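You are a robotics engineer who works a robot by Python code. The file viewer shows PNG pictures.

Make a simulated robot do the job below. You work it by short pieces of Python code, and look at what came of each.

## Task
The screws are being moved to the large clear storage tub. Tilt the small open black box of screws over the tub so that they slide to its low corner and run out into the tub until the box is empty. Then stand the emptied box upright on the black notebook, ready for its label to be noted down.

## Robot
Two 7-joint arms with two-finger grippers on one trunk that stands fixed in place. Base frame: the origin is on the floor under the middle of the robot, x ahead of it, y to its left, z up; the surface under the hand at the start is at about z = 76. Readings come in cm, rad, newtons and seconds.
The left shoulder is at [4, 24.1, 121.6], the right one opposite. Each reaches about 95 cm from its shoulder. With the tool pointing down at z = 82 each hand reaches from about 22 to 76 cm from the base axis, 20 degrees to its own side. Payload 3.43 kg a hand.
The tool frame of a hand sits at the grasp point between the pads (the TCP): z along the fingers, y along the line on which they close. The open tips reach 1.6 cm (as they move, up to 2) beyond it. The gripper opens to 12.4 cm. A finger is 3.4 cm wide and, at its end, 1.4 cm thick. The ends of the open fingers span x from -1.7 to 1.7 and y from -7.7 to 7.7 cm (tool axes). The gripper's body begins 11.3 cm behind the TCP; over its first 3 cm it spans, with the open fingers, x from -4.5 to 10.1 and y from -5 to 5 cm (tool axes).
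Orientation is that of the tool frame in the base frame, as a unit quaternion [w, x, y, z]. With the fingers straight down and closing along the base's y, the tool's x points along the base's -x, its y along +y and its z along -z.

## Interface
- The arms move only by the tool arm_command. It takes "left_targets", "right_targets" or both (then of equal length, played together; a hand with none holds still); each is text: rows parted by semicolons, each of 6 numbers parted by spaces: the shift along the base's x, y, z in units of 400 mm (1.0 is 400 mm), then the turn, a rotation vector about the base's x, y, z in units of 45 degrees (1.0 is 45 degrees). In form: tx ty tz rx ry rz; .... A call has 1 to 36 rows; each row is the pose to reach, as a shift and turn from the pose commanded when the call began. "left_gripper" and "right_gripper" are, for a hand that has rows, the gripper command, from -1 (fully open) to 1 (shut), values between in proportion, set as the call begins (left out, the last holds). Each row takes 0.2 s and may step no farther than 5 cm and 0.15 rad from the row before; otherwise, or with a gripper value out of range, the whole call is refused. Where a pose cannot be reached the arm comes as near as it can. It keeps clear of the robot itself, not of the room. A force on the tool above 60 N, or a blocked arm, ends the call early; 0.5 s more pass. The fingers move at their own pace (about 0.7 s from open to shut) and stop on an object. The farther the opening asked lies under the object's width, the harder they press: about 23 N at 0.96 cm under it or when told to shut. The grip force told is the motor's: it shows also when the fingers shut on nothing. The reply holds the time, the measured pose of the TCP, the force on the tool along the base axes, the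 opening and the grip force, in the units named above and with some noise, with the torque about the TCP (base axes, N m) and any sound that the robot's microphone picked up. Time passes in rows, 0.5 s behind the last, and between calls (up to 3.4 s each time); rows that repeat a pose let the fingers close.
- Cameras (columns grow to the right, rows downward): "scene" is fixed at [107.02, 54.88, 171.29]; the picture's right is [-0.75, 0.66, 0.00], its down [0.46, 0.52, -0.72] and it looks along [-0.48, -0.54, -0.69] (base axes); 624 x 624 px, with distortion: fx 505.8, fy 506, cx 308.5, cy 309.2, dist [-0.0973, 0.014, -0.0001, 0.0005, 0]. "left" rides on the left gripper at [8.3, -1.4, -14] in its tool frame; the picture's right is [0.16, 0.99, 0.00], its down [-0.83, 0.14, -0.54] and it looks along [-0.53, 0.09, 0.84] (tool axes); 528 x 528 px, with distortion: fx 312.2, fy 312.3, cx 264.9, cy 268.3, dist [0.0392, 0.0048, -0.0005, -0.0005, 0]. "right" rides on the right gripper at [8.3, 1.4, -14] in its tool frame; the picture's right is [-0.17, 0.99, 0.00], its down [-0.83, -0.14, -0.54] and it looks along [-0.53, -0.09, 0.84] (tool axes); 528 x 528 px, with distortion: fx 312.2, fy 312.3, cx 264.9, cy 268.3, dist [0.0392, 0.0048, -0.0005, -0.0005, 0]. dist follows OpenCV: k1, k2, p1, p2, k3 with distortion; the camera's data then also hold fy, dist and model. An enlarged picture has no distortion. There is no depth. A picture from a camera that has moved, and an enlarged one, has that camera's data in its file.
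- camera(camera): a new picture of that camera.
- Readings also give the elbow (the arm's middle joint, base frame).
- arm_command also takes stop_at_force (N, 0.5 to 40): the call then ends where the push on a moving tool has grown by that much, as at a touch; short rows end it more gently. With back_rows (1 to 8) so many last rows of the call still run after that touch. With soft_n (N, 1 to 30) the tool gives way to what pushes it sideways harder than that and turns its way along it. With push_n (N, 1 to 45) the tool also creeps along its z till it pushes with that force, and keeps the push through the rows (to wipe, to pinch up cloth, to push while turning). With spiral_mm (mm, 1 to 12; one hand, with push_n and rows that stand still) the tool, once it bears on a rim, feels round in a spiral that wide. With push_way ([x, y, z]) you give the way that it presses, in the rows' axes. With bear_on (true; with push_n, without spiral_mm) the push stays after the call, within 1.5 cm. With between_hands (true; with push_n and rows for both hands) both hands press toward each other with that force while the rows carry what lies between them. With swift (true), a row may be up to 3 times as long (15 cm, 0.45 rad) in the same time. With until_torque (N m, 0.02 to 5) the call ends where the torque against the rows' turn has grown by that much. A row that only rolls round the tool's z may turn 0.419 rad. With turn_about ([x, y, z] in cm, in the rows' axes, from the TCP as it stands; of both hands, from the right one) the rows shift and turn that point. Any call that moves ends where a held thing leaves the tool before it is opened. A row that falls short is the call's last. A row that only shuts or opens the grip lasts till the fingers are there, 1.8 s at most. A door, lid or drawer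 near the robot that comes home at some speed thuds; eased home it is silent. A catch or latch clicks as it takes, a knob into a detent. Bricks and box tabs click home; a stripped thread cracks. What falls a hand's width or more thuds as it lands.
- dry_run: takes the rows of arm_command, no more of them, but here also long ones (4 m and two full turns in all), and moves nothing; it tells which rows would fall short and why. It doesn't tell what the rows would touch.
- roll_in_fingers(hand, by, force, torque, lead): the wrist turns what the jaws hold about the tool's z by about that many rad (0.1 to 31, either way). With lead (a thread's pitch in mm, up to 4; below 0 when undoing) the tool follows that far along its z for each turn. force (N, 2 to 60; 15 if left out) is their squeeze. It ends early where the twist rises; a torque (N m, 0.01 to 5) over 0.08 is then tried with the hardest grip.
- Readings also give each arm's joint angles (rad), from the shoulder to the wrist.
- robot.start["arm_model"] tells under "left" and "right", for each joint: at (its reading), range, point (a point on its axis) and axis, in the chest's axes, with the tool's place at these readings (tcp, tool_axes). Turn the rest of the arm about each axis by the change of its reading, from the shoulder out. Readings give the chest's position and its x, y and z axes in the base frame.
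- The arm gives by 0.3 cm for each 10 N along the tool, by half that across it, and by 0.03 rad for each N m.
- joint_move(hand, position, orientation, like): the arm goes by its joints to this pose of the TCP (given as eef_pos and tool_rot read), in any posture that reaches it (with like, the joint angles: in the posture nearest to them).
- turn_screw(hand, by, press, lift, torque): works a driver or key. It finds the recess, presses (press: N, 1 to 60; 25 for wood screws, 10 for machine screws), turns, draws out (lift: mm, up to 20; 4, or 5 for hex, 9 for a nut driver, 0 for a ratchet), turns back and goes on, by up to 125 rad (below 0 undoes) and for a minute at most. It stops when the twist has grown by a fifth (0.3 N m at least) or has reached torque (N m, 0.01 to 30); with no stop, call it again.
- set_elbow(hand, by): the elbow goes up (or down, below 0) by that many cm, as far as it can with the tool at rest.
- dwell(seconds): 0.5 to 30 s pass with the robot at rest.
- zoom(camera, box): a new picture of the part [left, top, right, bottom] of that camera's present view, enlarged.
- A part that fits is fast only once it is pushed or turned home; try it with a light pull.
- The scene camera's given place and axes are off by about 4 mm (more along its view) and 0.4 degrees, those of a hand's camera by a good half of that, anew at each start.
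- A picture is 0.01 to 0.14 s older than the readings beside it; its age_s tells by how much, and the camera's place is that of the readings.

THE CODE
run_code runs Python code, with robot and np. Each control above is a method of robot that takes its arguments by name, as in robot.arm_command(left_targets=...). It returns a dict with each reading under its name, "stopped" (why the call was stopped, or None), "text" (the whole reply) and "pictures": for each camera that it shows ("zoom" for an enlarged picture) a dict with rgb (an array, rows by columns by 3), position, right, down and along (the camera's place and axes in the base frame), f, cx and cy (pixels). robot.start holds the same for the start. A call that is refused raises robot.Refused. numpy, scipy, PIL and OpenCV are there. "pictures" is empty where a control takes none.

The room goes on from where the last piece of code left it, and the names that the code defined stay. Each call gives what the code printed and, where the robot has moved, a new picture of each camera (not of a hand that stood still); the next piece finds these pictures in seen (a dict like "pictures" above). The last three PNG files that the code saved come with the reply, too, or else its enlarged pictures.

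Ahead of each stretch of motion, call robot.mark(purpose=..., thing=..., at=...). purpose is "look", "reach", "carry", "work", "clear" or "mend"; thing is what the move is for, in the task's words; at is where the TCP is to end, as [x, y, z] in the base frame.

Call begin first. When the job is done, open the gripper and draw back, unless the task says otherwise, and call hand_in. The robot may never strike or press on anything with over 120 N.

Request:
begin()

```text
The code runs in /workdir/runs/start0.
time_s: 0.0
left_eef_pos: [33.19, 7.59, 136.26]
left_tool_rot: [0.0, 0.114, 0.993, -0.002]
left_contact_force: [-0.7, -0.5, -0.3]
left_wrist_torque: [0.0, 0.03, -0.01]
left_grip_width: 12.42
left_finger_force: 0.1
left_joint angles: [2.388, 0.456, -1.417, 1.672, -1.719, 2.501, -2.918]
left_elbow: [27.08, 37.55, 147.03]
right_eef_pos: [28.97, -17.73, 134.26]
right_tool_rot: [0.0, 0.116, 0.993, 0.001]
right_contact_force: [0.8, -0.1, 0.7]
right_wrist_torque: [0.0, 0.02, 0.04]
right_grip_width: 12.42
right_finger_force: 0.1
right_joint angles: [2.574, 0.759, -1.599, 1.916, -1.562, 2.438, -2.529]
right_elbow: [19.32, -47.0, 145.78]
chest position: [-0.05, -0.04, 121.54]
chest axes: [[1.0, 0.0, 0.0], [0.0, 1.0, 0.0], [0.0, 0.0, 1.0]]
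at 0 s; pictures: scene, right, left
```

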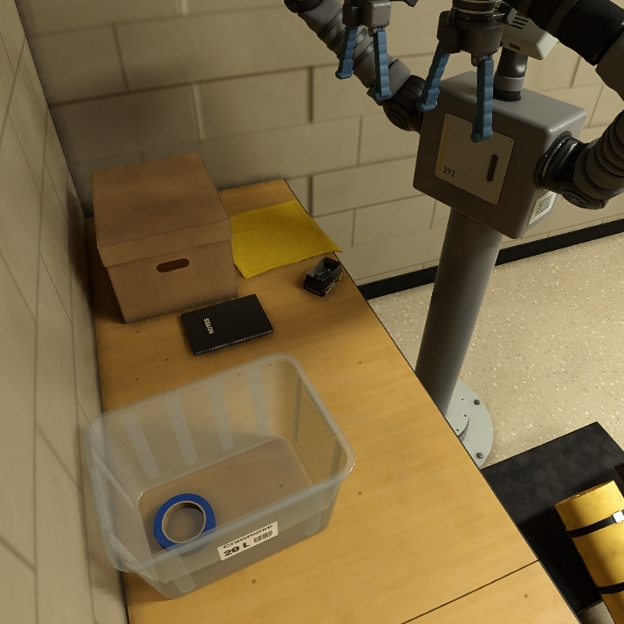

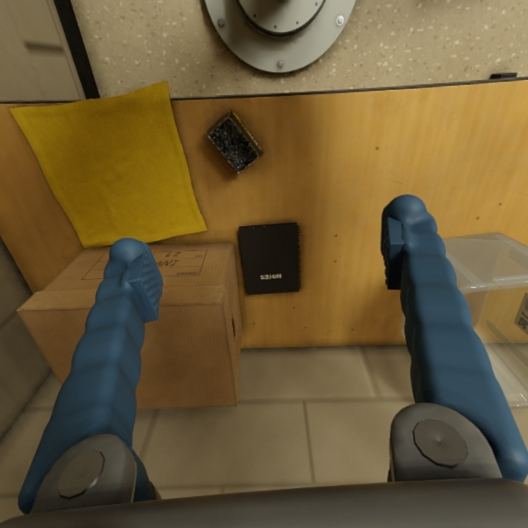

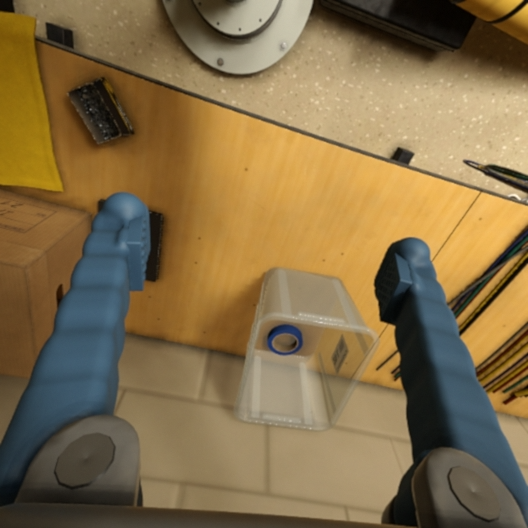

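```python
import numpy as np, cv2
from PIL import Image
print(robot.start.keys())
for k,v in robot.start['pictures'].items():
    print(k,{a:(b if a!='rgb' else b.shape) for a,b in v.items()})
print(robot.start['arm_model'])
Z={}
Z['s']=robot.zoom(camera='scene',box=[273,227,373,327])['pictures']['zoom']
Z['r']=robot.zoom(camera='right',box=[190,98,280,188])['pictures']['zoom']
Z['l']=robot.zoom(camera='left',box=[55,65,145,155])['pictures']['zoom']
for k,v in Z.items():
    print(k,{a:(b if a!='rgb' else b.shape) for a,b in v.items()})
```

```text
dict_keys(['stopped', 'text', 'time_s', 'left_eef_pos', 'left_tool_rot', 'left_contact_force', 'left_wrist_torque', 'left_grip_width', 'left_finger_force', 'left_joint angles', 'left_elbow', 'right_eef_pos', 'right_tool_rot', 'right_contact_force', 'right_wrist_torque', 'right_grip_width', 'right_finger_force', 'right_joint angles', 'right_elbow', 'chest position', 'chest axes', 'pictures', 'arm_model'])
scene {'position': array([107.02,  54.88, 171.29]), 'right': array([-0.751 ,  0.6603,  0.    ]), 'down': array([ 0.4558,  0.5185, -0.7234]), 'along': array([-0.4776, -0.5433, -0.6904]), 'f': 505.8, 'cx': 308.5, 'cy': 309.2, 'fy': 506.0, 'dist': array([-0.0973,  0.014 , -0.0001,  0.0005,  0.    ]), 'model': 'radial', 'age_s': 0.096, 'rgb': (624, 624, 3)}
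right {'position': array([ 21.23, -14.68, 148.35]), 'right': array([0.3898, 0.9209, 0.0026]), 'down': array([ 0.7754, -0.3297,  0.5386]), 'along': array([ 0.4968, -0.2079, -0.8425]), 'f': 312.2, 'cx': 264.9, 'cy': 268.3, 'fy': 312.3, 'dist': array([ 0.0392,  0.0048, -0.0005, -0.0005,  0.    ]), 'model': 'radial', 'age_s': 0.072, 'rgb': (528, 528, 3)}
left {'position': array([ 25.05,   8.13, 150.31]), 'right': array([ 6.210e-02,  9.981e-01, -7.000e-04]), 'down': array([ 0.8405, -0.0519,  0.5394]), 'along': array([ 0.5383, -0.0342, -0.8421]), 'f': 312.2, 'cx': 264.9, 'cy': 268.3, 'fy': 312.3, 'dist': array([ 0.0392,  0.0048, -0.0005, -0.0005,  0.    ]), 'model': 'radial', 'age_s': 0.069, 'rgb': (528, 528, 3)}
{'left': {'at': [2.38813, 0.45536, -1.41791, 1.67168, -1.71932, 2.50106, -2.91749], 'range': [[-1.15192, 2.96706], [-0.40143, 2.56563], [-2.56563, 2.56563], [0.03491, 2.51327], [-2.86234, 2.86234], [-2.86234, 2.86234], [-3.00197, 3.00197]], 'point': [[4.0, 16.83, 0.0], [4.0, 24.12, 0.0], [10.75, 28.96, 7.2], [27.09, 37.46, 25.31], [30.37, 28.67, 31.23], [33.17, 7.69, 39.22], [33.17, 7.68, 33.72]], 'axis': [[0.0, -1.0, 0.0], [-0.7293, 0.0, 0.6842], [-0.6145, -0.4397, -0.655], [0.7666, -0.1368, -0.6274], [-0.1235, 0.9274, -0.3531], [0.3796, 0.7796, 0.4982], [0.0006, 0.0023, 1.0]], 'slides': [False, False, False, False, False, False, False], 'tcp': [33.15, 7.63, 14.72], 'tool_axes': [[-0.9738, 0.2274, 0.0], [0.2274, 0.9738, -0.0024], [-0.0006, -0.0023, -1.0]]}, 'right': {'at': [2.57384, 0.75852, -1.59855, 1.91655, -1.56242, 2.4377, -2.52863], 'range': [[-1.15192, 2.96706], [-0.40143, 2.56563], [-2.56563, 2.56563], [0.03491, 2.51327], [-2.86234, 2.86234], [-2.86234, 2.86234], [-3.00197, 3.00197]], 'point': [[4.0, -16.84, 0.0], [4.0, -24.13, 0.0], [8.29, -31.68, 6.72], [19.53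, -47.05, 24.18], [23.62, -38.55, 30.02], [28.99, -17.84, 37.35], [29.0, -17.82, 31.85]], 'axis': [[0.0, -1.0, 0.0], [0.8431, 0.0, -0.5378], [0.3903, -0.6878, 0.612], [-0.8325, 0.0202, 0.5537], [0.2376, 0.9158, 0.3239], [-0.3206, 0.8056, -0.4983], [0.0005, 0.0025, -1.0]], 'slides': [False, False, False, False, False, False, False], 'tcp': [29.01, -17.77, 12.85], 'tool_axes': [[-0.9729, 0.2313, 0.0001], [0.2313, 0.9729, 0.0026], [0.0005, 0.0025, -1.0]]}}
s {'position': array([107.02,  54.88, 171.29]), 'right': array([-0.751 ,  0.6603,  0.    ]), 'down': array([ 0.4558,  0.5185, -0.7234]), 'along': array([-0.4776, -0.5433, -0.6904]), 'f': 3147.0, 'cx': 221.2, 'cy': 513.3, 'age_s': 0.096, 'rgb': (624, 624, 3)}
r {'position': array([ 21.23, -14.68, 148.35]), 'right': array([0.3898, 0.9209, 0.0026]), 'down': array([ 0.7754, -0.3297,  0.5386]), 'along': array([ 0.4968, -0.2079, -0.8425]), 'f': 1841.2, 'cx': 439.0, 'cy': 995.0, 'age_s': 0.072, 'rgb': (528, 528, 3)}
l {'position': array([ 25.05,   8.13, 150.31]), 'right': array([ 6.210e-02,  9.981e-01, -7.000e-04]), 'down': array([ 0.8405, -0.0519,  0.5394]), 'along': array([ 0.5383, -0.0342, -0.8421]), 'f': 1876.3, 'cx': 1231.0, 'cy': 1192.1, 'age_s': 0.069, 'rgb': (528, 528, 3)}
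at 0 s; pictures: 002_zoom.png, 003_zoom.png, 004_zoom.png
```

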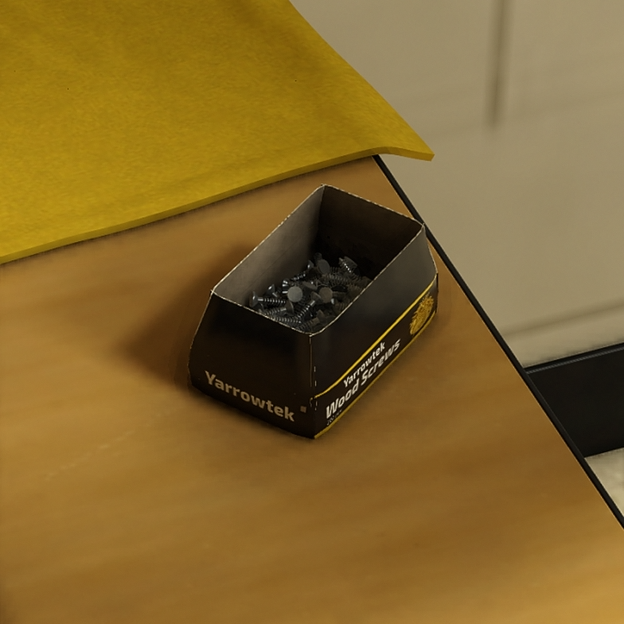

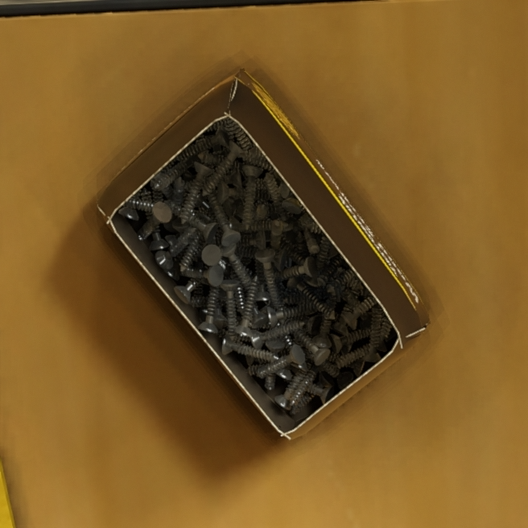

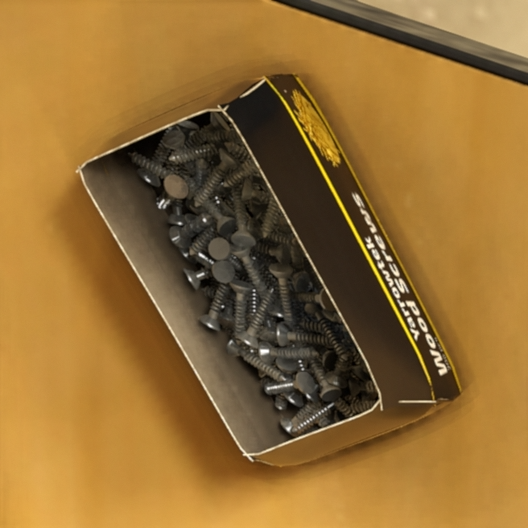

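```python
def ray(p,u,v):
    fx=p['f']; fy=p.get('fy',fx)
    if 'dist' in p:
        K=np.array([[fx,0,p['cx']],[0,fy,p['cy']],[0,0,1]])
        x,y=cv2.undistortPoints(np.array([[[u,v]]],float),K,np.array(p['dist']))[0,0]
    else:
        x=(u-p['cx'])/fx; y=(v-p['cy'])/fy
    d=x*np.array(p['right'])+y*np.array(p['down'])+np.array(p['along'])
    return np.array(p['position'],float),d/np.linalg.norm(d)
def tri(obs):
    A=np.zeros((3,3));b=np.zeros(3);R=[]
    for p,u,v in obs:
        o,d=ray(p,u,v);M=np.eye(3)-np.outer(d,d);A+=M;b+=M@o;R.append((o,M))
    x=np.linalg.solve(A,b)
    return x,[round(float(np.linalg.norm(M@(x-o))),2) for o,M in R]
def onz(p,u,v,z):
    o,d=ray(p,u,v);return o+d*(z-o[2])/d[2]
def proj(p,X):
    X=np.array(X,float)-p['position'];c=np.array([X@p['right'],X@p['down'],X@p['along']])
    x,y=c[0]/c[2],c[1]/c[2]
    if 'dist' in p:
        k1,k2,p1,p2,k3=p['dist'];r2=x*x+y*y;s=1+k1*r2+k2*r2*r2
        x,y=x*s+2*p1*x*y+p2*(r2+2*x*x),y*s+p1*(r2+2*y*y)+2*p2*x*y
    return np.array([p['f']*x+p['cx'],p.get('fy',p['f'])*y+p['cy']])
np.set_printoptions(precision=2,suppress=True)
C={'A':[(213,291),(287,434),(252,457)],'B':[(323,185),(109,219),(80,171)],'C':[(424,223),(227,115),(221,106)],'D':[(310,334),(399,340),(380,402)],
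'shD':[(314,397),(424,328),(436,402)],'shC':[(437,272),(238,76),(266,77)],'botD':[(314,438),None,(461,396)],'botC':[(437,312),None,(297,75)]}
for k,o in C.items():
    ob=[(Z[n],*uv) for n,uv in zip('srl',o) if uv]
    print(k,*tri(ob), tri(ob[1:])[0] if len(ob)==3 else '')
Z['st']=robot.zoom(camera='scene',box=[70,330,370,630-6])['pictures']['zoom']
Z['lt']=robot.zoom(camera='left',box=[215,255,395,435])['pictures']['zoom']
Z['rn']=robot.zoom(camera='right',box=[215,205,325,315])['pictures']['zoom']
```

```text
A [ 36.29 -26.52  82.09] [0.26, 0.23, 0.2] [ 36.55 -26.94  81.19]
B [ 27.44 -28.96  82.1 ] [0.3, 0.2, 0.19] [ 27.56 -29.31  81.53]
C [ 26.02 -23.82  82.18] [0.35, 0.28, 0.11] [ 26.16 -24.19  81.44]
D [ 34.89 -21.61  81.93] [0.22, 0.17, 0.15] [ 35.07 -21.86  81.33]
shD [ 35.4  -20.84  79.1 ] [0.32, 0.24, 0.17] [ 35.64 -21.17  78.32]
shC [ 25.35 -23.42  79.2 ] [0.32, 0.22, 0.13] [ 25.46 -23.7   78.71]
botD [ 35.61 -20.43  77.14] [0.26, 0.26] 
botC [ 25.39 -23.1   77.08] [0.26, 0.26]
at 0 s; pictures: 005_zoom.png, 006_zoom.png, 007_zoom.png
```

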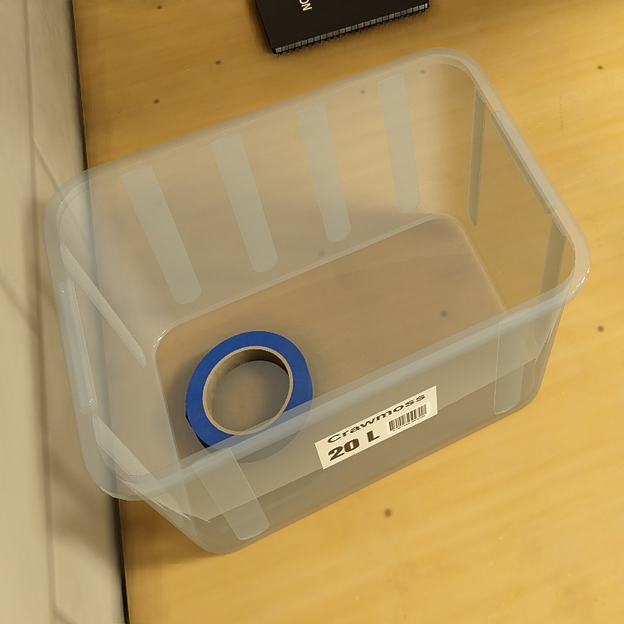

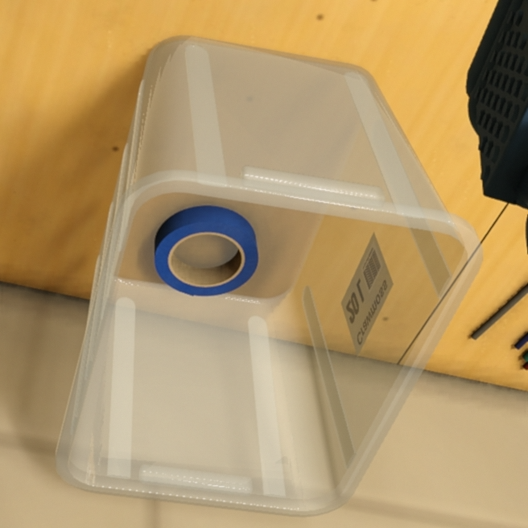

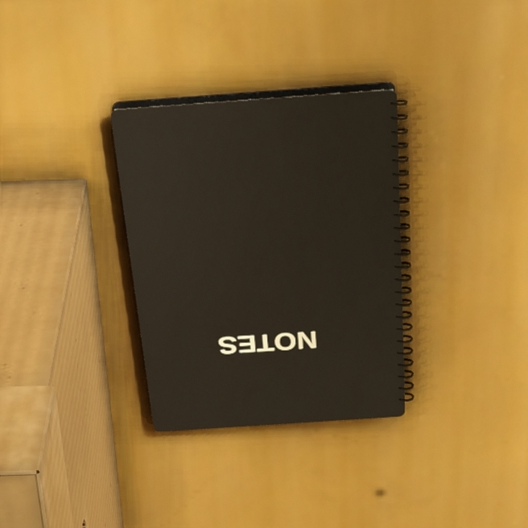

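```python
Z['sn']=robot.zoom(camera='scene',box=[170,270,290,390])['pictures']['zoom']
Z['rt']=robot.zoom(camera='right',box=[400,200,528,420-92])['pictures']['zoom']
Z['sc']=robot.zoom(camera='scene',box=[70,130,290,350])['pictures']['zoom']
P0=robot.start['pictures']
for k in ['sn','st','lt','rn','rt','sc']:
    print(k,Z[k]['f'],Z[k]['cx'],Z[k]['cy'],Z[k]['rgb'].shape)
```

```text
sn 2599.3 718.9 203.7 (624, 624, 3)
st 992.1 498.5 -37.3 (624, 624, 3)
lt 920.6 146.7 40.5 (528, 528, 3)
rn 1501.3 239.4 303.4 (528, 528, 3)
rt 1300.0 -548.1 281.4 (528, 528, 3)
sc 1380.2 674.4 508.1 (624, 624, 3)
at 0 s; pictures: 008_zoom.png, 009_zoom.png, 010_zoom.png
```

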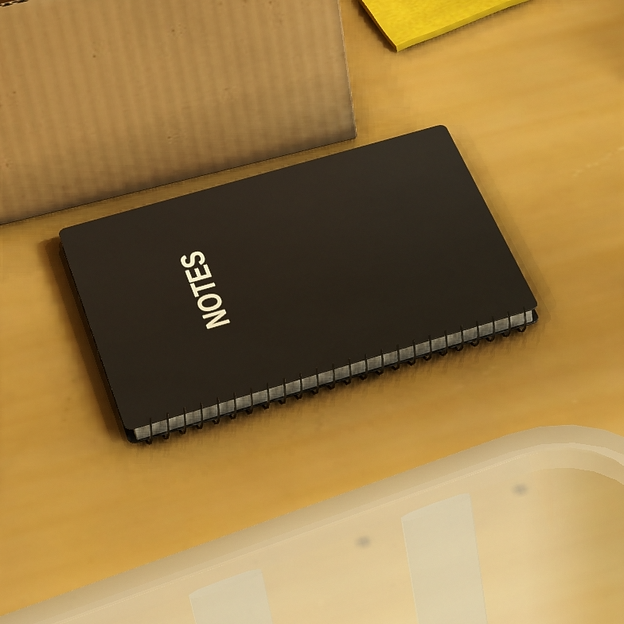

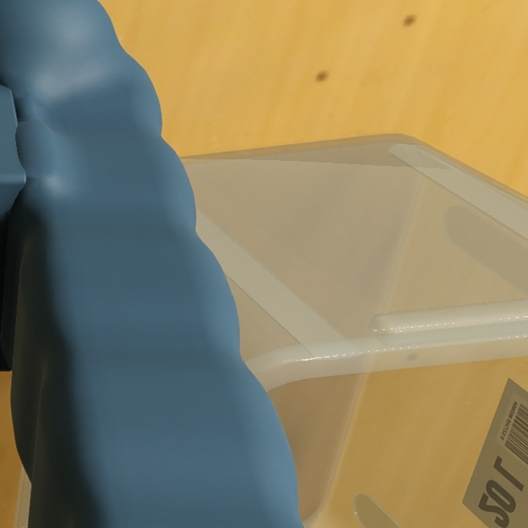

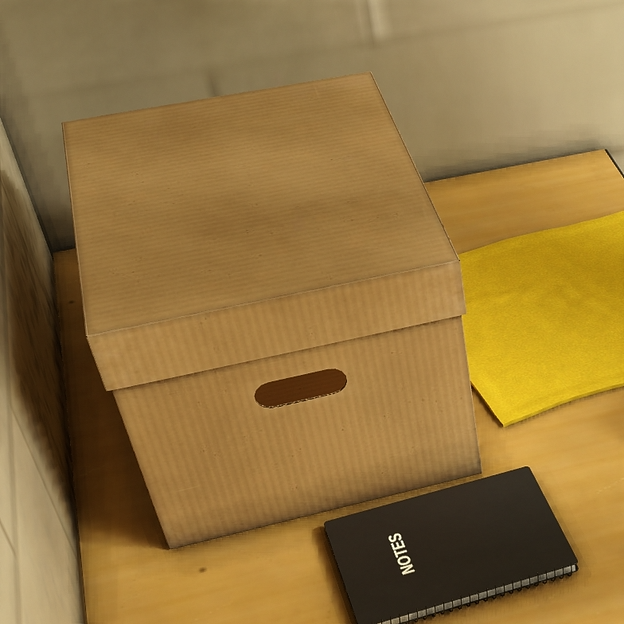

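```python
NB={'near-y':[(444,124),(111,108)],'near+y':[(537,305),(394,89)],'far+y':[(127,430),(405,415)],'far-y':[(58,230),(154,431)]}
for k,o in NB.items():
    print(k,*tri([(Z['sn'],*o[0]),(Z['rn'],*o[1])]), onz(Z['rn'],*o[1],77.5), onz(Z['sn'],*o[0],77.5))
print('carton foot',*tri([(Z['sn'],356,138),(Z['rn'],86,181)]))
print('carton top near +y',*tri([(Z['sc'],459,260),(Z['rn'],38,472)]))
for uv in [(459,260),(87,335),(371,73),(63,123)]:
    print(onz(Z['sc'],*uv,100))
# tub
print('tape',*tri([(Z['st'],248,390),(Z['lt'],206,260)]))
print('label corners',*tri([(Z['st'],436,386),(Z['lt'],375,233)]),*tri([(Z['st'],315,443),(Z['lt'],343,307)]))
T={'near-y':[(455,50),(135,178)],'near+y':[(590,272),(480,238)],'far+y':[(110,495),(330,514)],'far-y':[(46,200),(60,482)]}
for k,o in T.items():
    print(k,*tri([(Z['st'],*o[0]),(Z['lt'],*o[1])]))
print('spots',*tri([(Z['st'],601,329),(Z['rt'],409,20)]),*tri([(Z['st'],545,65),(P0['right'],401,206)]))
```

```text
near-y [ 49.25 -33.47  77.58] [0.12, 0.12] [ 49.37 -33.6   77.5 ] [ 49.17 -33.41  77.5 ]
near+y [ 53.94 -19.61  77.52] [0.19, 0.19] [ 54.08 -19.77  77.5 ] [ 53.86 -19.42  77.5 ]
far+y [ 73.85 -26.08  77.49] [0.19, 0.19] [ 74.   -26.24  77.5 ] [ 73.79 -25.86  77.5 ]
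far-y [ 69.15 -40.17  77.53] [0.15, 0.15] [ 69.29 -40.31  77.5 ] [ 69.11 -40.02  77.5 ]
carton foot [ 52.94 -36.74  76.61] [0.22, 0.22]
carton top near +y [ 52.51 -36.34 102.24] [0.06, 0.06]
[ 50.75 -39.21 100.  ]
[ 81.44 -50.85 100.  ]
[ 36.68 -76.47 100.  ]
[ 67.32 -88.19 100.  ]
tape [98.68 10.05 79.42] [0.2, 0.2]
label corners [87.29 25.03 88.32] [0.38, 0.38] [97.36 22.43 88.3 ] [0.62, 0.62]
near-y [68.76  4.74 99.9 ] [0.26, 0.26]
near+y [ 75.79  29.94 100.47] [0.16, 0.16]
far+y [111.1   20.39 100.73] [0.22, 0.22]
far-y [104.95  -4.74 100.27] [0.29, 0.29]
spots [68.8  26.42 76.14] [0.35, 0.35] [54.94  2.76 85.24] [0.58, 0.58]
at 0 s; pictures: none, as the robot has not moved
```

```python
from scipy.spatial.transform import Rotation as Ro, Slerp
S=P0['scene'];Rr=P0['right'];Ll=P0['left']
print('table edge',[onz(Rr,u,v,76.1) for u,v in [(10,104),(175,100),(300,94),(480,84)]])
print('table edge L',[onz(Ll,u,v,76.1) for u,v in [(40,41),(250,116),(480,193)]])
print('table corner',onz(S,286,179,76.1),onz(S,86,216,76.1),onz(S,128,620,76.1))
print('wall foot',onz(S,370,299,0),onz(S,620,232,0))
print('cloth',[onz(Rr,u,v,76.3) for u,v in [(168,82),(206,231),(11,108),(82,246)]])
def q2R(q): return Ro.from_quat([q[1],q[2],q[3],q[0]])
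def R2q(R):
    q=R.as_quat();return [q[3],q[0],q[1],q[2]]
def Rz(a): return Ro.from_euler('z',a,degrees=True)
def Ry(a): return Ro.from_euler('y',a,degrees=True)
def Rx(a): return Ro.from_euler('x',a,degrees=True)
PIT=20
def TB(p):
    p=np.radians(p);z=np.array([np.cos(p),0,-np.sin(p)]);x=np.array([np.sin(p),0,np.cos(p)])
    return Ro.from_matrix(np.c_[x,np.cross(z,x),z])
def rows(poses,base):
    out=[]
    for p,R in poses:
        t=(np.array(p)-base[0])/40; r=(R*base[1].inv()).as_rotvec()/(np.pi/4)
        out.append(' '.join('%.5f'%v for v in [*t,*r]))
    return '; '.join(out)
cmd=(np.array(robot.start['right_eef_pos']),q2R(robot.start['right_tool_rot']))
AM=robot.start['arm_model']['right'];CH=np.array(robot.start['chest position'])
def fk(q):
    R=np.eye(3);t=np.zeros(3);pts=[]
    for i in range(7):
        a=np.array(AM['axis'][i]);a/=np.linalg.norm(a);c=np.array(AM['point'][i])
        pts.append(R@c+t+CH)
        Ri=Ro.from_rotvec(a*(q[i]-AM['at'][i])).as_matrix()
        t=t+R@(c-Ri@c);R=R@Ri
    return R@np.array(AM['tcp'])+t+CH,Ro.from_matrix(R@np.array(AM['tool_axes']).T),pts
G=(np.array([31.2,-25.4,78.8]),Rz(14.2)*TB(PIT))
sl=Slerp([0,1],Ro.concatenate([cmd[1],G[1]]))
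print((G[1]*cmd[1].inv()).magnitude())
pre=G[0]+np.array([-4,-1,9])
path=[(cmd[0]+(pre-cmd[0])*s,sl(s)) for s in np.linspace(0,1,7)[1:]]+[G]
r=robot.dry_run(right_targets=rows(path,cmd));print(r['text']);print(r.keys())
```

```text
table edge [array([  8.19, -64.12,  76.1 ]), array([ 19.63, -33.49,  76.1 ]), array([28.41, -9.86, 76.1 ]), array([41.  , 22.75, 76.1 ])]
table edge L [array([ 19.54, -33.72,  76.1 ]), array([33.78,  4.35, 76.1 ]), array([54.27, 58.01, 76.1 ])]
table corner [  0.67 -78.95  76.1 ] [  68.31 -106.33   76.1 ] [115.22  17.39  76.1 ]
wall foot [-39.54 -65.1    0.  ] [-199.83   -5.4     0.  ]
cloth [array([ 16.52, -33.04,  76.3 ]), array([ 47.52, -41.84,  76.3 ]), array([  8.82, -64.37,  76.3 ]), array([ 38.99, -73.21,  76.3 ])]
2.7481598326220014
right hand would fall short: row 3, 4, 5, 6, 7 (row 3: joint 4 at its end (1 is at the shoulder); short by 7.4 cm and 0.436 rad; another posture of the arm reaches the last pose)
dict_keys(['stopped', 'text', 'right hand would fall short', 'pictures'])
at 0 s; pictures: scene
```

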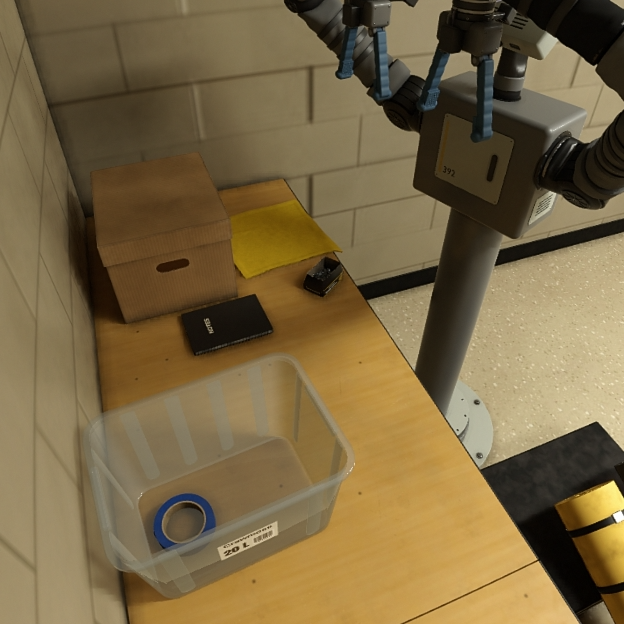

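```python
from scipy.optimize import least_squares
LO,HI=np.array(AM['range']).T
def ik(pose,q0,w=0.02,elb=None):
    def f(q):
        p,R,pts=fk(q)
        r=[(p-pose[0]),30*(R*pose[1].inv()).as_rotvec(),w*(q-q0)]
        return np.concatenate(r)
    s=least_squares(f,np.clip(q0,LO+.011,HI-.011),bounds=(LO+.01,HI-.01))
    return s.x,np.linalg.norm(s.fun[:6])
def allik(pose,n=40):
    rng=np.random.default_rng(0);out=[]
    for i in range(n):
        q,e=ik(pose,rng.uniform(LO,HI))
        if e<0.05: out.append(q)
    out.sort(key=lambda q:(np.sign(q[5]),q[0]))
    for q in out: print(q,'elbow',fk(q)[2][3],'margin %.2f'%np.min(np.minimum(q-LO,HI-q)))
allik(G)
def wp(w,R): return (np.array(w)+R.apply([0,0,24.5]),R)
def test(path,base=None):
    r=robot.dry_run(right_targets=rows(path,base or cmd));print(r['text'])
for p in [20,30]:
    Gp=(G[0],Rz(14.2)*TB(p))
    path=[((32,-20,122),Rz(130)*TB(90)),((37,-22,108),Rz(75)*TB(88)),((39,-23,97),Rz(30)*TB(75)),((34,-24.5,90),Rz(14.2)*TB(50)),((29.5,-25.8,86),Rz(14.2)*TB(p+3)),Gp]
    for a,R in path: print(np.array(a)-R.apply([0,0,24.5]),np.linalg.norm(np.array(a)-R.apply([0,0,24.5])-[4,-24.1,121.6]))
    test(path)
```

```text
[-0.94  0.37  0.02  2.27  0.43 -0.1   2.99] elbow [-21.72 -37.55  98.89] margin 0.01
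[-0.94  0.49 -0.06  2.27 -0.85 -0.14 -1.94] elbow [-20.25 -41.36  99.87] margin 0.22
[-0.77  0.97 -0.46  2.27 -1.13 -0.73 -1.12] elbow [ -9.18 -53.63 103.91] margin 0.25
[-0.74 -0.39  0.5   2.27  1.57 -1.03  1.98] elbow [-17.31 -11.58  94.32] margin 0.01
[-0.68  1.05 -0.59  2.27 -1.1  -0.84 -1.05] elbow [ -6.49 -55.06 104.58] margin 0.25
[ 0.17  1.24 -1.6   2.27 -0.88 -1.33 -0.75] elbow [  6.36 -57.83 106.97] margin 0.25
[ 0.43  1.23 -1.9   2.27 -0.82 -1.44 -0.67] elbow [  9.39 -57.65 107.37] margin 0.25
[ 2.48  2.08  2.53  2.27 -1.09 -0.86 -1.04] elbow [ -5.97 -55.3  104.7 ] margin 0.04
[-0.94  0.38  0.01  2.27 -2.85  0.09 -0.1 ] elbow [-21.64 -37.81  98.96] margin 0.01
[-0.94  0.38  0.01  2.27 -2.85  0.09 -0.1 ] elbow [-21.64 -37.81  98.96] margin 0.01
[-0.94  0.38  0.01  2.27 -2.82  0.09 -0.13] elbow [-21.67 -37.74  98.94] margin 0.04
[-0.94  0.42 -0.01  2.27  2.85  0.09  0.5 ] elbow [-21.17 -39.19  99.3 ] margin 0.01
[-0.94  0.36  0.02  2.27 -2.61  0.1  -0.35] elbow [-21.85 -37.11  98.79] margin 0.21
[-0.93  0.19  0.12  2.27 -2.01  0.28 -1.12] elbow [-22.89 -31.43  97.5 ] margin 0.23
[-0.91  0.06  0.19  2.27 -1.96  0.43 -1.31] elbow [-22.91 -26.99  96.61] margin 0.25
[-0.74 -0.39  0.5   2.27 -2.12  1.03 -1.71] elbow [-17.32 -11.58  94.33] margin 0.01
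[-0.74 -0.39  0.5   2.27 -2.12  1.03 -1.71] elbow [-17.32 -11.58  94.33] margin 0.01
[-0.55  1.13 -0.76  2.27  1.58  0.96  1.66] elbow [ -3.34 -56.33 105.29] margin 0.25
[ 0.2   1.24 -1.64  2.27  1.52  1.34  1.65] elbow [  6.71 -57.83 107.04] margin 0.25
[ 0.34  1.24 -1.79  2.27  1.51  1.4   1.64] elbow [  8.25 -57.76 107.24] margin 0.25
[ 0.92  1.08 -2.49  2.27  1.44  1.75  1.61] elbow [ 17.46 -55.62 108.14] margin 0.08
[ 0.97  1.05 -2.56  2.27  1.43  1.81  1.6 ] elbow [ 18.77 -55.06 108.21] margin 0.01
[2.46 2.09 2.56 2.27 1.61 0.84 1.65] elbow [ -6.51 -55.06 104.58] margin 0.01
[2.71 1.97 2.23 2.27 1.57 1.04 1.66] elbow [ -1.22 -56.95 105.72] margin 0.25
[2.74 1.96 2.2  2.27 1.56 1.06 1.66] elbow [ -0.74 -57.06 105.81] margin 0.23
[2.96 1.92 1.94 2.27 1.54 1.17 1.65] elbow [  2.27 -57.6  106.36] margin 0.01
[ 32.  -20.  146.5] 37.69376606283856
[ 36.78 -22.83 132.49] 34.562282306435335
[ 33.51 -26.17 120.67] 29.5957953438253
[ 18.73 -28.36 108.77] 19.997263763415866
[  7.64 -31.33  95.57] 27.25693608830141
[  8.88 -31.05  87.18] 35.45227875435722
right hand would fall short: row 4, 5, 6 (row 4: joint 4 at its end (1 is at the shoulder); short by 7.6 cm and 0.541 rad; another posture of the arm reaches the last pose)
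[ 32.  -20.  146.5] 37.69376606283856
[ 36.78 -22.83 132.49] 34.562282306435335
[ 33.51 -26.17 120.67] 29.5957953438253
[ 18.73 -28.36 108.77] 19.997263763415866
[  9.58 -30.84  99.34] 23.914829497099003
[ 10.63 -30.6   91.05] 31.93088290090767
right hand would fall short: row 4, 5, 6 (row 4: joint 4 at its end (1 is at the shoulder); short by 7.6 cm and 0.541 rad; another posture of the arm reaches the last pose)
at 0 s; pictures: scene
```

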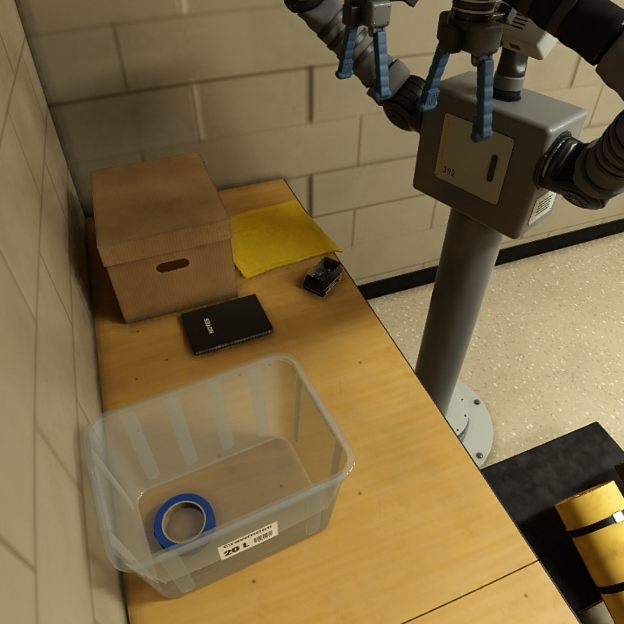

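```python
SH=np.array([4,-24.1,121.6])
q0=np.array(robot.start['right_joint angles'])
PRE=(G[0]+Rz(14.2).apply([0.5,0,8]),Rz(14.2)*TB(20))
print(np.linalg.norm(PRE[0]-PRE[1].apply([0,0,24.5])-SH))
for seed in [[0.2,1.24,-1.64,2.27,1.52,1.34,1.65],[0.17,1.24,-1.6,2.27,-0.88,-1.33,-0.75]]:
    qg,e=ik(G,np.array(seed));print(qg,e)
    for s in np.linspace(0,1,11):
        p,R,pts=fk(q0+(qg-q0)*s);print('%.1f'%s,p,'z',R.apply([0,0,1]),'x',R.apply([1,0,0]),'el',pts[3],'wr',pts[5])
```

```text
27.810313010941844
[ 0.2   1.24 -1.64  2.27  1.52  1.34  1.65] 8.7714271087826e-08
0.0 [ 28.96 -17.82 134.4 ] z [-0.  0. -1.] x [-0.97  0.23  0.  ] el [ 19.47 -47.1  145.71] wr [ 28.96 -17.91 158.9 ]
0.1 [ 26.17 -16.56 129.38] z [-0.43  0.12 -0.9 ] x [-0.77  0.48  0.43] el [ 23.9  -48.47 140.59] wr [ 36.58 -19.49 151.36]
0.2 [ 23.27 -15.48 127.57] z [-0.77  0.23 -0.6 ] x [-0.33  0.67  0.67] el [ 26.78 -49.77 134.75] wr [ 42.02 -21.03 142.33]
0.3 [ 22.16 -14.78 128.23] z [-0.93  0.31 -0.17] x [0.16 0.8  0.58] el [ 28.03 -51.02 128.64] wr [ 45.02 -22.5  132.43]
0.4 [ 24.02 -14.62 129.59] z [-0.88  0.38  0.3 ] x [0.44 0.88 0.19] el [ 27.7 -52.2 122.7] wr [ 45.48 -23.92 122.31]
0.5 [ 28.87 -15.11 129.44] z [-0.6   0.41  0.69] x [ 0.34  0.91 -0.25] el [ 25.95 -53.32 117.32] wr [ 43.48 -25.28 112.6 ]
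0.6 [ 35.39 -16.29 125.81] z [-0.16  0.42  0.89] x [-0.08  0.9  -0.43] el [ 23.02 -54.37 112.85] wr [ 39.26 -26.57 103.9 ]
0.7 [ 41.22 -18.1  117.72] z [0.33 0.4  0.86] x [-0.51  0.84 -0.19] el [ 19.26 -55.34 109.51] wr [ 33.17 -27.8   96.71]
0.8 [ 43.67 -20.39 105.7 ] z [0.73 0.35 0.58] x [-0.62  0.7   0.36] el [ 15.04 -56.25 107.43] wr [ 25.71 -28.95  91.4 ]
0.9 [ 40.6  -22.92  91.73] z [0.95 0.29 0.14] x [-0.27  0.45  0.85] el [ 10.73 -57.08 106.64] wr [ 17.43 -30.04  88.2 ]
1.0 [ 31.2 -25.4  78.8] z [ 0.91  0.23 -0.34] x [0.33 0.08 0.94] el [  6.71 -57.83 107.04] wr [  8.88 -31.05  87.18]
[ 0.17  1.24 -1.6   2.27 -0.88 -1.33 -0.75] 1.3669668966405266e-07
0.0 [ 28.96 -17.82 134.4 ] z [-0.  0. -1.] x [-0.97  0.23  0.  ] el [ 19.47 -47.1  145.71] wr [ 28.96 -17.91 158.9 ]
0.1 [ 36.27 -15.08 127.25] z [-0.01  0.18 -0.98] x [-0.97  0.23  0.06] el [ 23.96 -48.47 140.53] wr [ 36.59 -19.49 151.35]
0.2 [ 41.12 -11.44 119.78] z [-0.04  0.39 -0.92] x [-0.95  0.27  0.15] el [ 26.86 -49.77 134.62] wr [ 42.03 -21.02 142.31]
0.3 [ 43.97  -7.76 112.85] z [-0.04  0.6  -0.8 ] x [-0.89  0.34  0.3 ] el [ 28.09 -51.02 128.43] wr [ 45.03 -22.49 132.4 ]
0.4 [ 45.54  -4.93 106.77] z [ 0.    0.77 -0.63] x [-0.78  0.4   0.48] el [ 27.71 -52.2  122.43] wr [ 45.48 -23.91 122.27]
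0.5 [ 46.36  -3.68 101.33] z [ 0.12  0.88 -0.46] x [-0.6   0.43  0.67] el [ 25.89 -53.32 117.02] wr [ 43.47 -25.26 112.56]
0.6 [46.49 -4.49 96.07] z [ 0.3   0.9  -0.32] x [-0.38  0.42  0.83] el [ 22.88 -54.37 112.54] wr [ 39.24 -26.56 103.87]
0.7 [45.5  -7.48 90.73] z [ 0.5   0.83 -0.24] x [-0.13  0.35  0.93] el [ 19.03 -55.34 109.22] wr [ 33.15 -27.78  96.68]
0.8 [ 42.79 -12.39  85.53] z [ 0.7   0.68 -0.24] x [0.08 0.26 0.96] el [ 14.74 -56.25 107.2 ] wr [ 25.69 -28.94  91.37]
0.9 [ 37.96 -18.65  81.22] z [ 0.84  0.46 -0.28] x [0.24 0.16 0.96] el [ 10.39 -57.08 106.48] wr [ 17.41 -30.03  88.18]
1.0 [ 31.2 -25.4  78.8] z [ 0.91  0.23 -0.34] x [0.33 0.08 0.94] el [  6.34 -57.83 106.97] wr [  8.88 -31.04  87.17]
at 0 s; pictures: none, as the robot has not moved
```

```python
from scipy.interpolate import CubicSpline, PchipInterpolator
def key_path(keys,n):
    K=np.array(keys,float); t=np.arange(len(K))
    f=CubicSpline(t,K,bc_type='natural')
    return [wp(v[:3],Rz(v[3])*TB(v[4])) for v in f(np.linspace(0,t[-1],n))]
def sim(path,q,step=1):
    for i,P in enumerate(path):
        q,e=ik(P,q,w=0.3)
        if i%step==0 or i==len(path)-1:
            w=P[0]-P[1].apply([0,0,24.5])
            print(i,'tcp',P[0],'q',q,'e%.2f'%e,'el',fk(q)[2][3].round(0),'d%.1f'%np.linalg.norm(w-SH))
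    return q
w0=cmd[0]-cmd[1].apply([0,0,24.5])
keysA=[[*w0,166.7,90],[36.5,-22,141,122,86],[38,-26,122.5,70,70],[32,-28.5,105.5,31,40],[21,-30,94.5,17,15],[10.5,-30.6,90,14.2,6]]
pA=key_path(keysA,16)
q=sim(pA+[G],q0)
test(pA[1:]+[G])
```

```text
0 tcp [ 28.96 -17.78 134.26] q [ 2.57  0.76 -1.6   1.92 -1.56  2.44 -2.53] e0.00 el [ 20. -47. 146.] d45.2
1 tcp [ 31.57 -19.04 128.41] q [ 2.45  0.83 -1.61  2.03 -1.58  2.3  -2.2 ] e0.00 el [ 21. -49. 142.] d42.2
2 tcp [ 33.84 -20.05 122.52] q [ 2.33  0.89 -1.64  2.12 -1.62  2.17 -1.89] e0.00 el [ 23. -51. 139.] d39.8
3 tcp [ 35.59 -20.55 116.56] q [ 2.19  0.95 -1.67  2.18 -1.67  2.03 -1.56] e0.00 el [ 23. -52. 135.] d37.9
4 tcp [ 37.   -20.31 110.58] q [ 2.05  1.01 -1.69  2.23 -1.71  1.86 -1.2 ] e0.00 el [ 24. -54. 131.] d36.3
5 tcp [ 38.61 -19.36 104.79] q [ 1.88  1.07 -1.69  2.28 -1.78  1.65 -0.82] e0.00 el [ 24. -55. 127.] d35.1
6 tcp [ 40.87 -18.13  99.48] q [ 1.71  1.12 -1.7   2.31 -1.91  1.4  -0.43] e0.00 el [ 23. -56. 124.] d34.1
7 tcp [ 43.72 -17.29  95.04] q [ 1.52  1.16 -1.69  2.33 -2.15  1.14 -0.03] e0.00 el [ 21. -56. 120.] d33.3
8 tcp [ 46.47 -17.54  91.79] q [ 1.3   1.19 -1.65  2.35 -2.53  0.96  0.4 ] e0.01 el [ 20. -57. 117.] d32.9
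9 tcp [ 48.09 -18.83  89.75] q [ 0.2   1.   -0.57  2.35 -2.85  1.11  0.19] e0.33 el [ 11. -54. 101.] d32.6
10 tcp [ 47.96 -20.5   88.71] q [-0.25  0.4   0.01  2.34 -2.85  1.15 -0.46] e1.32 el [ -1. -39.  88.] d32.5
11 tcp [ 46.29 -21.98  88.31] q [-0.4   0.26  0.06  2.36 -2.85  0.91 -0.49] e0.00 el [ -7. -34.  88.] d32.4
12 tcp [ 43.63 -23.08  88.16] q [-0.55  0.24  0.08  2.36 -2.7   0.62 -0.51] e0.00 el [-12. -33.  90.] d32.5
13 tcp [ 40.56 -23.83  87.99] q [-0.68  0.28  0.07  2.36 -2.57  0.36 -0.5 ] e0.00 el [-16. -34.  92.] d32.6
14 tcp [ 37.36 -24.3   87.74] q [-0.8   0.34  0.04  2.36 -2.48  0.13 -0.46] e0.00 el [-19. -37.  95.] d32.7
15 tcp [ 34.12 -24.62  87.44] q [-0.91  0.41  0.01  2.35 -2.44 -0.08 -0.4 ] e0.00 el [-21. -39.  99.] d32.9
16 tcp [ 31.2 -25.4  78.8] q [-0.94  0.35  0.03  2.27 -2.52  0.11 -0.45] e0.00 el [-22. -37.  99.] d35.5
right hand would fall short: row 9, 10, 11, 12, 13, 14, 15, 16 (row 9: joint 5 at its end (1 is at the shoulder); short by 0.6 cm and 0.052 rad; another posture of the arm reaches the last pose)
at 0 s; pictures: scene
```

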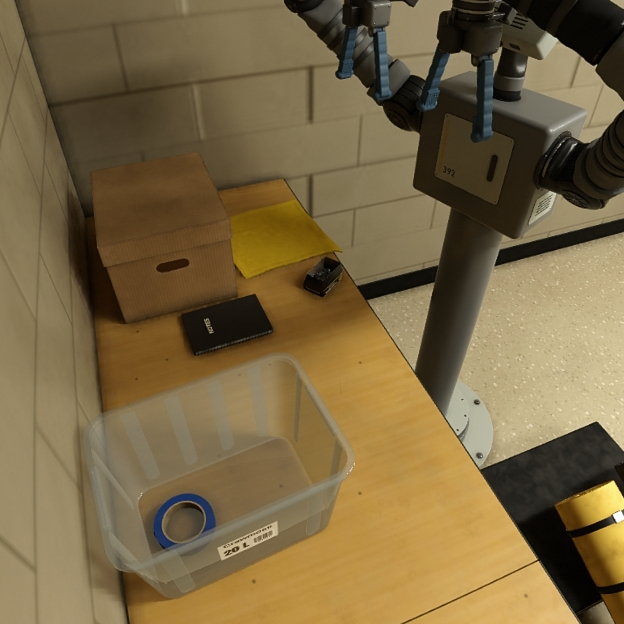

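```python
def pour_pose(tau,side,psi=12,lip=(84,14.5),clear=2.5,zmin=103.5,az0=32,az1=45):
    az=np.radians(az0+(az1-az0)*np.clip((tau-90)/60,0,1)); t=np.radians(tau)
    gb=np.array([np.sin(az)*np.sin(t),side*np.cos(az)*np.sin(t),-np.cos(t)])
    gt=TB(PIT).inv().apply(gb)
    th=np.degrees(np.arcsin(gt[2]))
    # roll that gives this gravity direction
    g0=lambda rho:(Ry(th)*Rx(rho)*TB(0)).inv().apply([0,0,-1])
    rr=np.linspace(-180,180,3601); 
    G_=(Ry(th)*Ro.from_euler('x',rr[:,None],degrees=True)*TB(0)).inv().apply([0,0,-1])
    rho=rr[np.argmin(np.linalg.norm(G_-gt,axis=1))]
    R=Rz(psi)*Ry(th)*Rx(rho)*TB(0); Rb=R*TB(PIT).inv()
    off=Rb.apply([4.6,side*2.65,3.0])
    body=np.array([[x,y,z] for x,ys in [(-5.5,5.5),(10.1,5),(12,4)] for y in (-ys,ys) for z in (-11.3,-19)]+[[x,y,z] for x in(-2,2) for y in (-6.5,6.5) for z in (-3,-11)])
    low=R.apply(body)[:,2].min()
    z=max(zmin-off[2],100.6+clear-low)
    return np.array([lip[0]-off[0],lip[1]-off[1],z]),R,th,rho,z+off[2]
for side in (1,-1):
    print('side',side)
    for tau in range(0,171,15):
        p,R,th,rho,lz=pour_pose(tau,side);print(tau,p,'th %.0f rho %.0f lipz %.1f'%(th,rho,lz))
Rg=G[1]
carry=[(np.array(a),Rg) for a in [(33,-25,82),(38,-23,88),(45,-18,97),(53,-11,105),(62,-3,108),(72,6,108)]]
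for seed in [[0.2,1.24,-1.64,2.27,1.52,1.34,1.65],[0.17,1.24,-1.6,2.27,-0.88,-1.33,-0.75]]:
    qg,e=ik(G,np.array(seed));print('seed',qg)
    qc=sim(carry,qg)
    for side in (1,-1):
        print('side',side)
        sim([pour_pose(t,side)[:2] for t in range(0,166,15)],qc,2)
```

```text
side 1
0 [ 80.05  10.95 104.4 ] th 20 rho 0 lipz 107.4
15 [ 80.28   9.97 104.87] th 27 rho -14 lipz 106.6
30 [ 80.93   9.24 105.67] th 33 rho -30 lipz 105.9
45 [ 81.9    8.9  106.29] th 36 rho -48 lipz 105.1
60 [ 82.9    9.07 106.69] th 37 rho -67 lipz 104.1
75 [ 83.57   9.71 107.25] th 35 rho -85 lipz 103.5
90 [ 83.69  10.61 108.19] th 30 rho -102 lipz 103.5
105 [ 83.52  11.77 108.93] th 26 rho -119 lipz 103.5
120 [ 82.86  12.91 109.87] th 20 rho -134 lipz 104.1
135 [ 81.88  13.91 112.85] th 12 rho -147 lipz 107.2
150 [ 80.76  14.76 115.32] th 2 rho -159 lipz 110.2
165 [ 79.7   15.41 118.49] th -9 rho -169 lipz 114.3
side -1
0 [ 78.95  16.14 104.4 ] th 20 rho 0 lipz 107.4
15 [ 78.76  17.12 104.87] th 27 rho 14 lipz 106.6
30 [ 79.05  18.06 105.67] th 33 rho 30 lipz 105.9
45 [ 79.8   18.76 106.29] th 36 rho 48 lipz 105.1
60 [ 80.79  19.01 106.69] th 37 rho 67 lipz 104.1
75 [ 81.66  18.7  107.25] th 35 rho 85 lipz 103.5
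90 [ 82.14  17.93 108.19] th 30 rho 102 lipz 103.5
105 [ 82.45  16.8  108.93] th 26 rho 119 lipz 103.5
120 [ 82.32  15.49 109.87] th 20 rho 134 lipz 104.1
135 [ 81.82  14.17 112.85] th 12 rho 147 lipz 107.2
150 [ 81.15  12.95 115.32] th 2 rho 159 lipz 110.2
165 [ 80.44  11.92 118.49] th -9 rho 169 lipz 114.3
seed [ 0.2   1.24 -1.64  2.27  1.52  1.34  1.65]
0 tcp [ 33 -25  82] q [ 0.25  1.29 -1.61  2.36  1.61  1.31  1.59] e0.00 el [  7. -58. 109.] d32.6
1 tcp [ 38 -23  88] q [ 0.4   1.3  -1.54  2.5   1.91  1.27  1.41] e0.00 el [  9. -59. 110.] d28.2
2 tcp [ 45 -18  97] q [ 0.63  1.12 -1.35  2.5   2.36  1.29  1.13] e3.11 el [ 15. -56. 107.] d24.7
3 tcp [ 53 -11 105] q [ 1.01  0.84 -1.29  2.47  2.7   1.66  0.79] e0.01 el [ 27. -49. 108.] d28.9
4 tcp [ 62  -3 108] q [ 1.15  0.55 -1.26  2.13  2.81  1.63  0.73] e0.00 el [ 34. -41. 109.] d39.2
5 tcp [ 72   6 108] q [ 1.14  0.22 -1.16  1.65  2.85  1.42  0.65] e0.00 el [ 37. -29. 107.] d52.1
side 1
0 tcp [ 80.05  10.95 104.4 ] q [ 1.15 -0.03 -1.12  1.14  2.85  1.13  0.72] e0.00 el [ 38. -20. 108.] d62.1
2 tcp [ 80.93   9.24 105.67] q [ 1.11 -0.18 -0.7   1.03  2.85  1.33 -0.34] e0.00 el [ 37. -16. 108.] d63.9
4 tcp [ 82.9    9.07 106.69] q [ 1.2  -0.27 -0.56  0.82  2.85  1.31 -1.09] e0.00 el [ 37. -13. 111.] d66.5
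6 tcp [ 83.69  10.61 108.19] q [ 1.19 -0.26 -0.64  0.84  2.85  1.18 -1.56] e0.00 el [ 37. -13. 111.] d66.3
8 tcp [ 82.86  12.91 109.87] q [ 1.16 -0.2  -0.83  0.95  2.8   1.07 -1.84] e0.00 el [ 37. -15. 109.] d64.9
10 tcp [ 80.76  14.76 115.32] q [ 1.15 -0.14 -1.01  1.09  2.51  0.99 -1.9 ] e0.00 el [ 37. -16. 108.] d62.9
11 tcp [ 79.7   15.41 118.49] q [ 1.15 -0.13 -1.08  1.1   2.26  0.95 -1.83] e0.00 el [ 37. -17. 108.] d62.8
side -1
0 tcp [ 78.95  16.14 104.4 ] q [ 1.18 -0.15 -1.16  1.03  2.82  1.13  0.78] e0.01 el [ 38. -16. 109.] d63.9
2 tcp [ 79.05  18.06 105.67] q [ 1.21 -0.35 -0.81  0.79  2.85  1.26  0.9 ] e0.00 el [ 36. -10. 112.] d66.8
4 tcp [ 80.79  19.01 106.69] q [ 1.25 -0.39 -0.71  0.7   2.85  1.25  1.46] e1.73 el [ 36.  -8. 114.] d69.6
6 tcp [ 82.14  17.93 108.19] q [ 1.28 -0.39 -0.73  0.63  2.85  1.1   2.17] e0.30 el [ 36.  -8. 114.] d68.6
8 tcp [ 82.32  15.49 109.87] q [ 1.1  -0.35 -0.61  0.88  2.62  1.04  2.72] e0.00 el [ 35. -10. 109.] d65.8
10 tcp [ 81.15  12.95 115.32] q [ 0.87 -0.39 -0.36  1.19  2.48  0.77  2.99] e1.47 el [ 31.  -9. 102.] d62.3
11 tcp [ 80.44  11.92 118.49] q [ 0.79 -0.39 -0.26  1.28  2.67  0.52  2.99] e3.61 el [ 30.  -9. 100.] d61.6
seed [ 0.17  1.24 -1.6   2.27 -0.88 -1.33 -0.75]
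0 tcp [ 33 -25  82] q [ 0.22  1.28 -1.58  2.36 -0.8  -1.3  -0.83] e0.00 el [  7. -58. 109.] d32.6
1 tcp [ 38 -23  88] q [ 0.36  1.3  -1.49  2.5  -0.52 -1.26 -1.03] e0.00 el [  9. -59. 110.] d28.2
2 tcp [ 45 -18  97] q [ 0.63  1.12 -1.35  2.5  -0.06 -1.29 -1.29] e3.12 el [ 15. -56. 107.] d24.7
3 tcp [ 53 -11 105] q [ 0.94  0.83 -1.22  2.48  0.56 -1.67 -1.39] e0.01 el [ 26. -49. 107.] d28.9
4 tcp [ 62  -3 108] q [ 1.1   0.54 -1.21  2.13  0.64 -1.64 -1.48] e0.00 el [ 34. -40. 108.] d39.2
5 tcp [ 72   6 108] q [ 1.22  0.25 -1.27  1.65  0.56 -1.41 -1.59] e0.00 el [ 38. -30. 110.] d52.1
side 1
0 tcp [ 80.05  10.95 104.4 ] q [ 1.27  0.02 -1.34  1.14  0.43 -1.11 -1.63] e0.00 el [ 39. -22. 111.] d62.1
2 tcp [ 80.93   9.24 105.67] q [ 1.44  0.01 -1.4   1.03  0.89 -1.16 -2.34] e0.00 el [ 40. -21. 117.] d63.9
4 tcp [ 82.9    9.07 106.69] q [ 1.78 -0.11 -2.09  0.84  1.48 -0.8  -2.99] e0.21 el [ 40. -17. 128.] d66.5
6 tcp [ 83.69  10.61 108.19] q [ 1.96 -0.24 -2.56  0.99  1.22 -0.52 -2.99] e2.19 el [ 37. -14. 133.] d66.3
8 tcp [ 82.86  12.91 109.87] q [ 1.97 -0.25 -2.56  1.1   0.75 -0.69 -2.99] e3.12 el [ 37. -13. 133.] d64.9
10 tcp [ 80.76  14.76 115.32] q [ 1.99 -0.27 -2.56  1.23  0.53 -1.08 -2.99] e4.29 el [ 37. -13. 133.] d62.9
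11 tcp [ 79.7   15.41 118.49] q [ 1.97 -0.28 -2.56  1.24  0.49 -1.33 -2.99] e5.28 el [ 37. -12. 133.] d62.8
side -1
0 tcp [ 78.95  16.14 104.4 ] q [ 1.28 -0.11 -1.35  1.03  0.41 -1.13 -1.6 ] e0.01 el [ 39. -17. 112.] d63.9
2 tcp [ 79.05  18.06 105.67] q [ 1.32 -0.27 -1.11  0.79  0.64 -1.23 -1.39] e0.00 el [ 38. -12. 114.] d66.8
4 tcp [ 80.79  19.01 106.69] q [ 1.51 -0.39 -1.33  0.44  0.97 -1.05 -0.88] e0.14 el [ 37.  -7. 120.] d69.6
6 tcp [ 82.14  17.93 108.19] q [ 1.5  -0.3  -1.41  0.59  0.85 -1.   -0.12] e0.01 el [ 38. -10. 120.] d68.6
8 tcp [ 82.32  15.49 109.87] q [ 1.38 -0.16 -1.3   0.88  0.49 -1.04  0.6 ] e0.00 el [ 39. -15. 116.] d65.8
10 tcp [ 81.15  12.95 115.32] q [ 1.23 -0.05 -1.15  1.13  0.   -1.03  1.16] e0.00 el [ 39. -19. 110.] d62.3
11 tcp [ 80.44  11.92 118.49] q [ 1.17 -0.04 -1.11  1.17 -0.31 -0.96  1.46] e0.00 el [ 38. -20. 108.] d61.6
at 0 s; pictures: none, as the robot has not moved
```

```python
PRE=(np.array([35.0,-24.4,87.0]),Rz(14.2)*TB(8))
def devline(p,a,b):
    t=np.clip((p-a)@(b-a)/((b-a)@(b-a)),0,1);return np.linalg.norm(p-a-t*(b-a))
for seed in [[-0.5,1.1,-0.8,2.3,-1,-0.9,-1.0],[-0.2,1.24,-1.2,2.3,-0.9,-1.2,-0.85],[0.17,1.24,-1.6,2.27,-0.88,-1.33,-0.75],[0.5,1.2,-1.9,2.27,-0.8,-1.5,-0.7]]:
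    qp,e=ik(PRE,np.array(seed));
    ps=[fk(q0+(qp-q0)*s) for s in np.linspace(0,1,21)]
    print(qp,e,'el',fk(qp)[2][3],'dev %.1f'%max(devline(p[0],cmd[0],PRE[0]) for p in ps),'minz',min(p[0][2] for p in ps))
    print(np.array([p[0] for p in ps[::2]]).round(0).tolist())
```

```text
[-0.51  1.15 -0.72  2.36 -1.13 -1.02 -0.91] 6.896813486276369e-06 el [ -2.2  -56.74 105.65] dev 23.7 minz 86.99999993212248
[[29.0, -18.0, 134.0], [36.0, -14.0, 127.0], [40.0, -10.0, 120.0], [42.0, -6.0, 114.0], [43.0, -2.0, 110.0], [44.0, -1.0, 106.0], [45.0, -2.0, 102.0], [45.0, -6.0, 98.0], [44.0, -11.0, 93.0], [40.0, -18.0, 90.0], [35.0, -24.0, 87.0]]
[-0.14  1.25 -1.15  2.36 -1.03 -1.24 -0.8 ] 3.5833244185138275e-06 el [  3.21 -58.01 107.21] dev 23.3 minz 87.00000025064148
[[29.0, -18.0, 134.0], [36.0, -15.0, 127.0], [41.0, -11.0, 120.0], [43.0, -7.0, 114.0], [45.0, -4.0, 109.0], [45.0, -3.0, 105.0], [46.0, -3.0, 101.0], [46.0, -7.0, 97.0], [44.0, -12.0, 93.0], [40.0, -18.0, 89.0], [35.0, -24.0, 87.0]]
[ 0.22  1.27 -1.55  2.36 -0.96 -1.38 -0.72] 1.7545841572560736e-06 el [  6.96 -58.28 108.17] dev 23.1 minz 86.9999990672593
[[29.0, -18.0, 134.0], [36.0, -15.0, 127.0], [41.0, -11.0, 120.0], [44.0, -8.0, 114.0], [45.0, -5.0, 108.0], [46.0, -3.0, 104.0], [46.0, -4.0, 100.0], [46.0, -7.0, 96.0], [44.0, -12.0, 92.0], [40.0, -18.0, 89.0], [35.0, -24.0, 87.0]]
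[ 0.52  1.26 -1.89  2.36 -0.89 -1.51 -0.65] 3.011847012308169e-06 el [ 10.11 -58.13 108.9 ] dev 23.1 minz 86.99999893980002
[[29.0, -18.0, 134.0], [36.0, -15.0, 127.0], [41.0, -12.0, 120.0], [44.0, -8.0, 114.0], [46.0, -5.0, 108.0], [47.0, -4.0, 104.0], [47.0, -4.0, 100.0], [46.0, -7.0, 96.0], [44.0, -12.0, 92.0], [41.0, -18.0, 89.0], [35.0, -24.0, 87.0]]
at 0 s; pictures: none, as the robot has not moved
```

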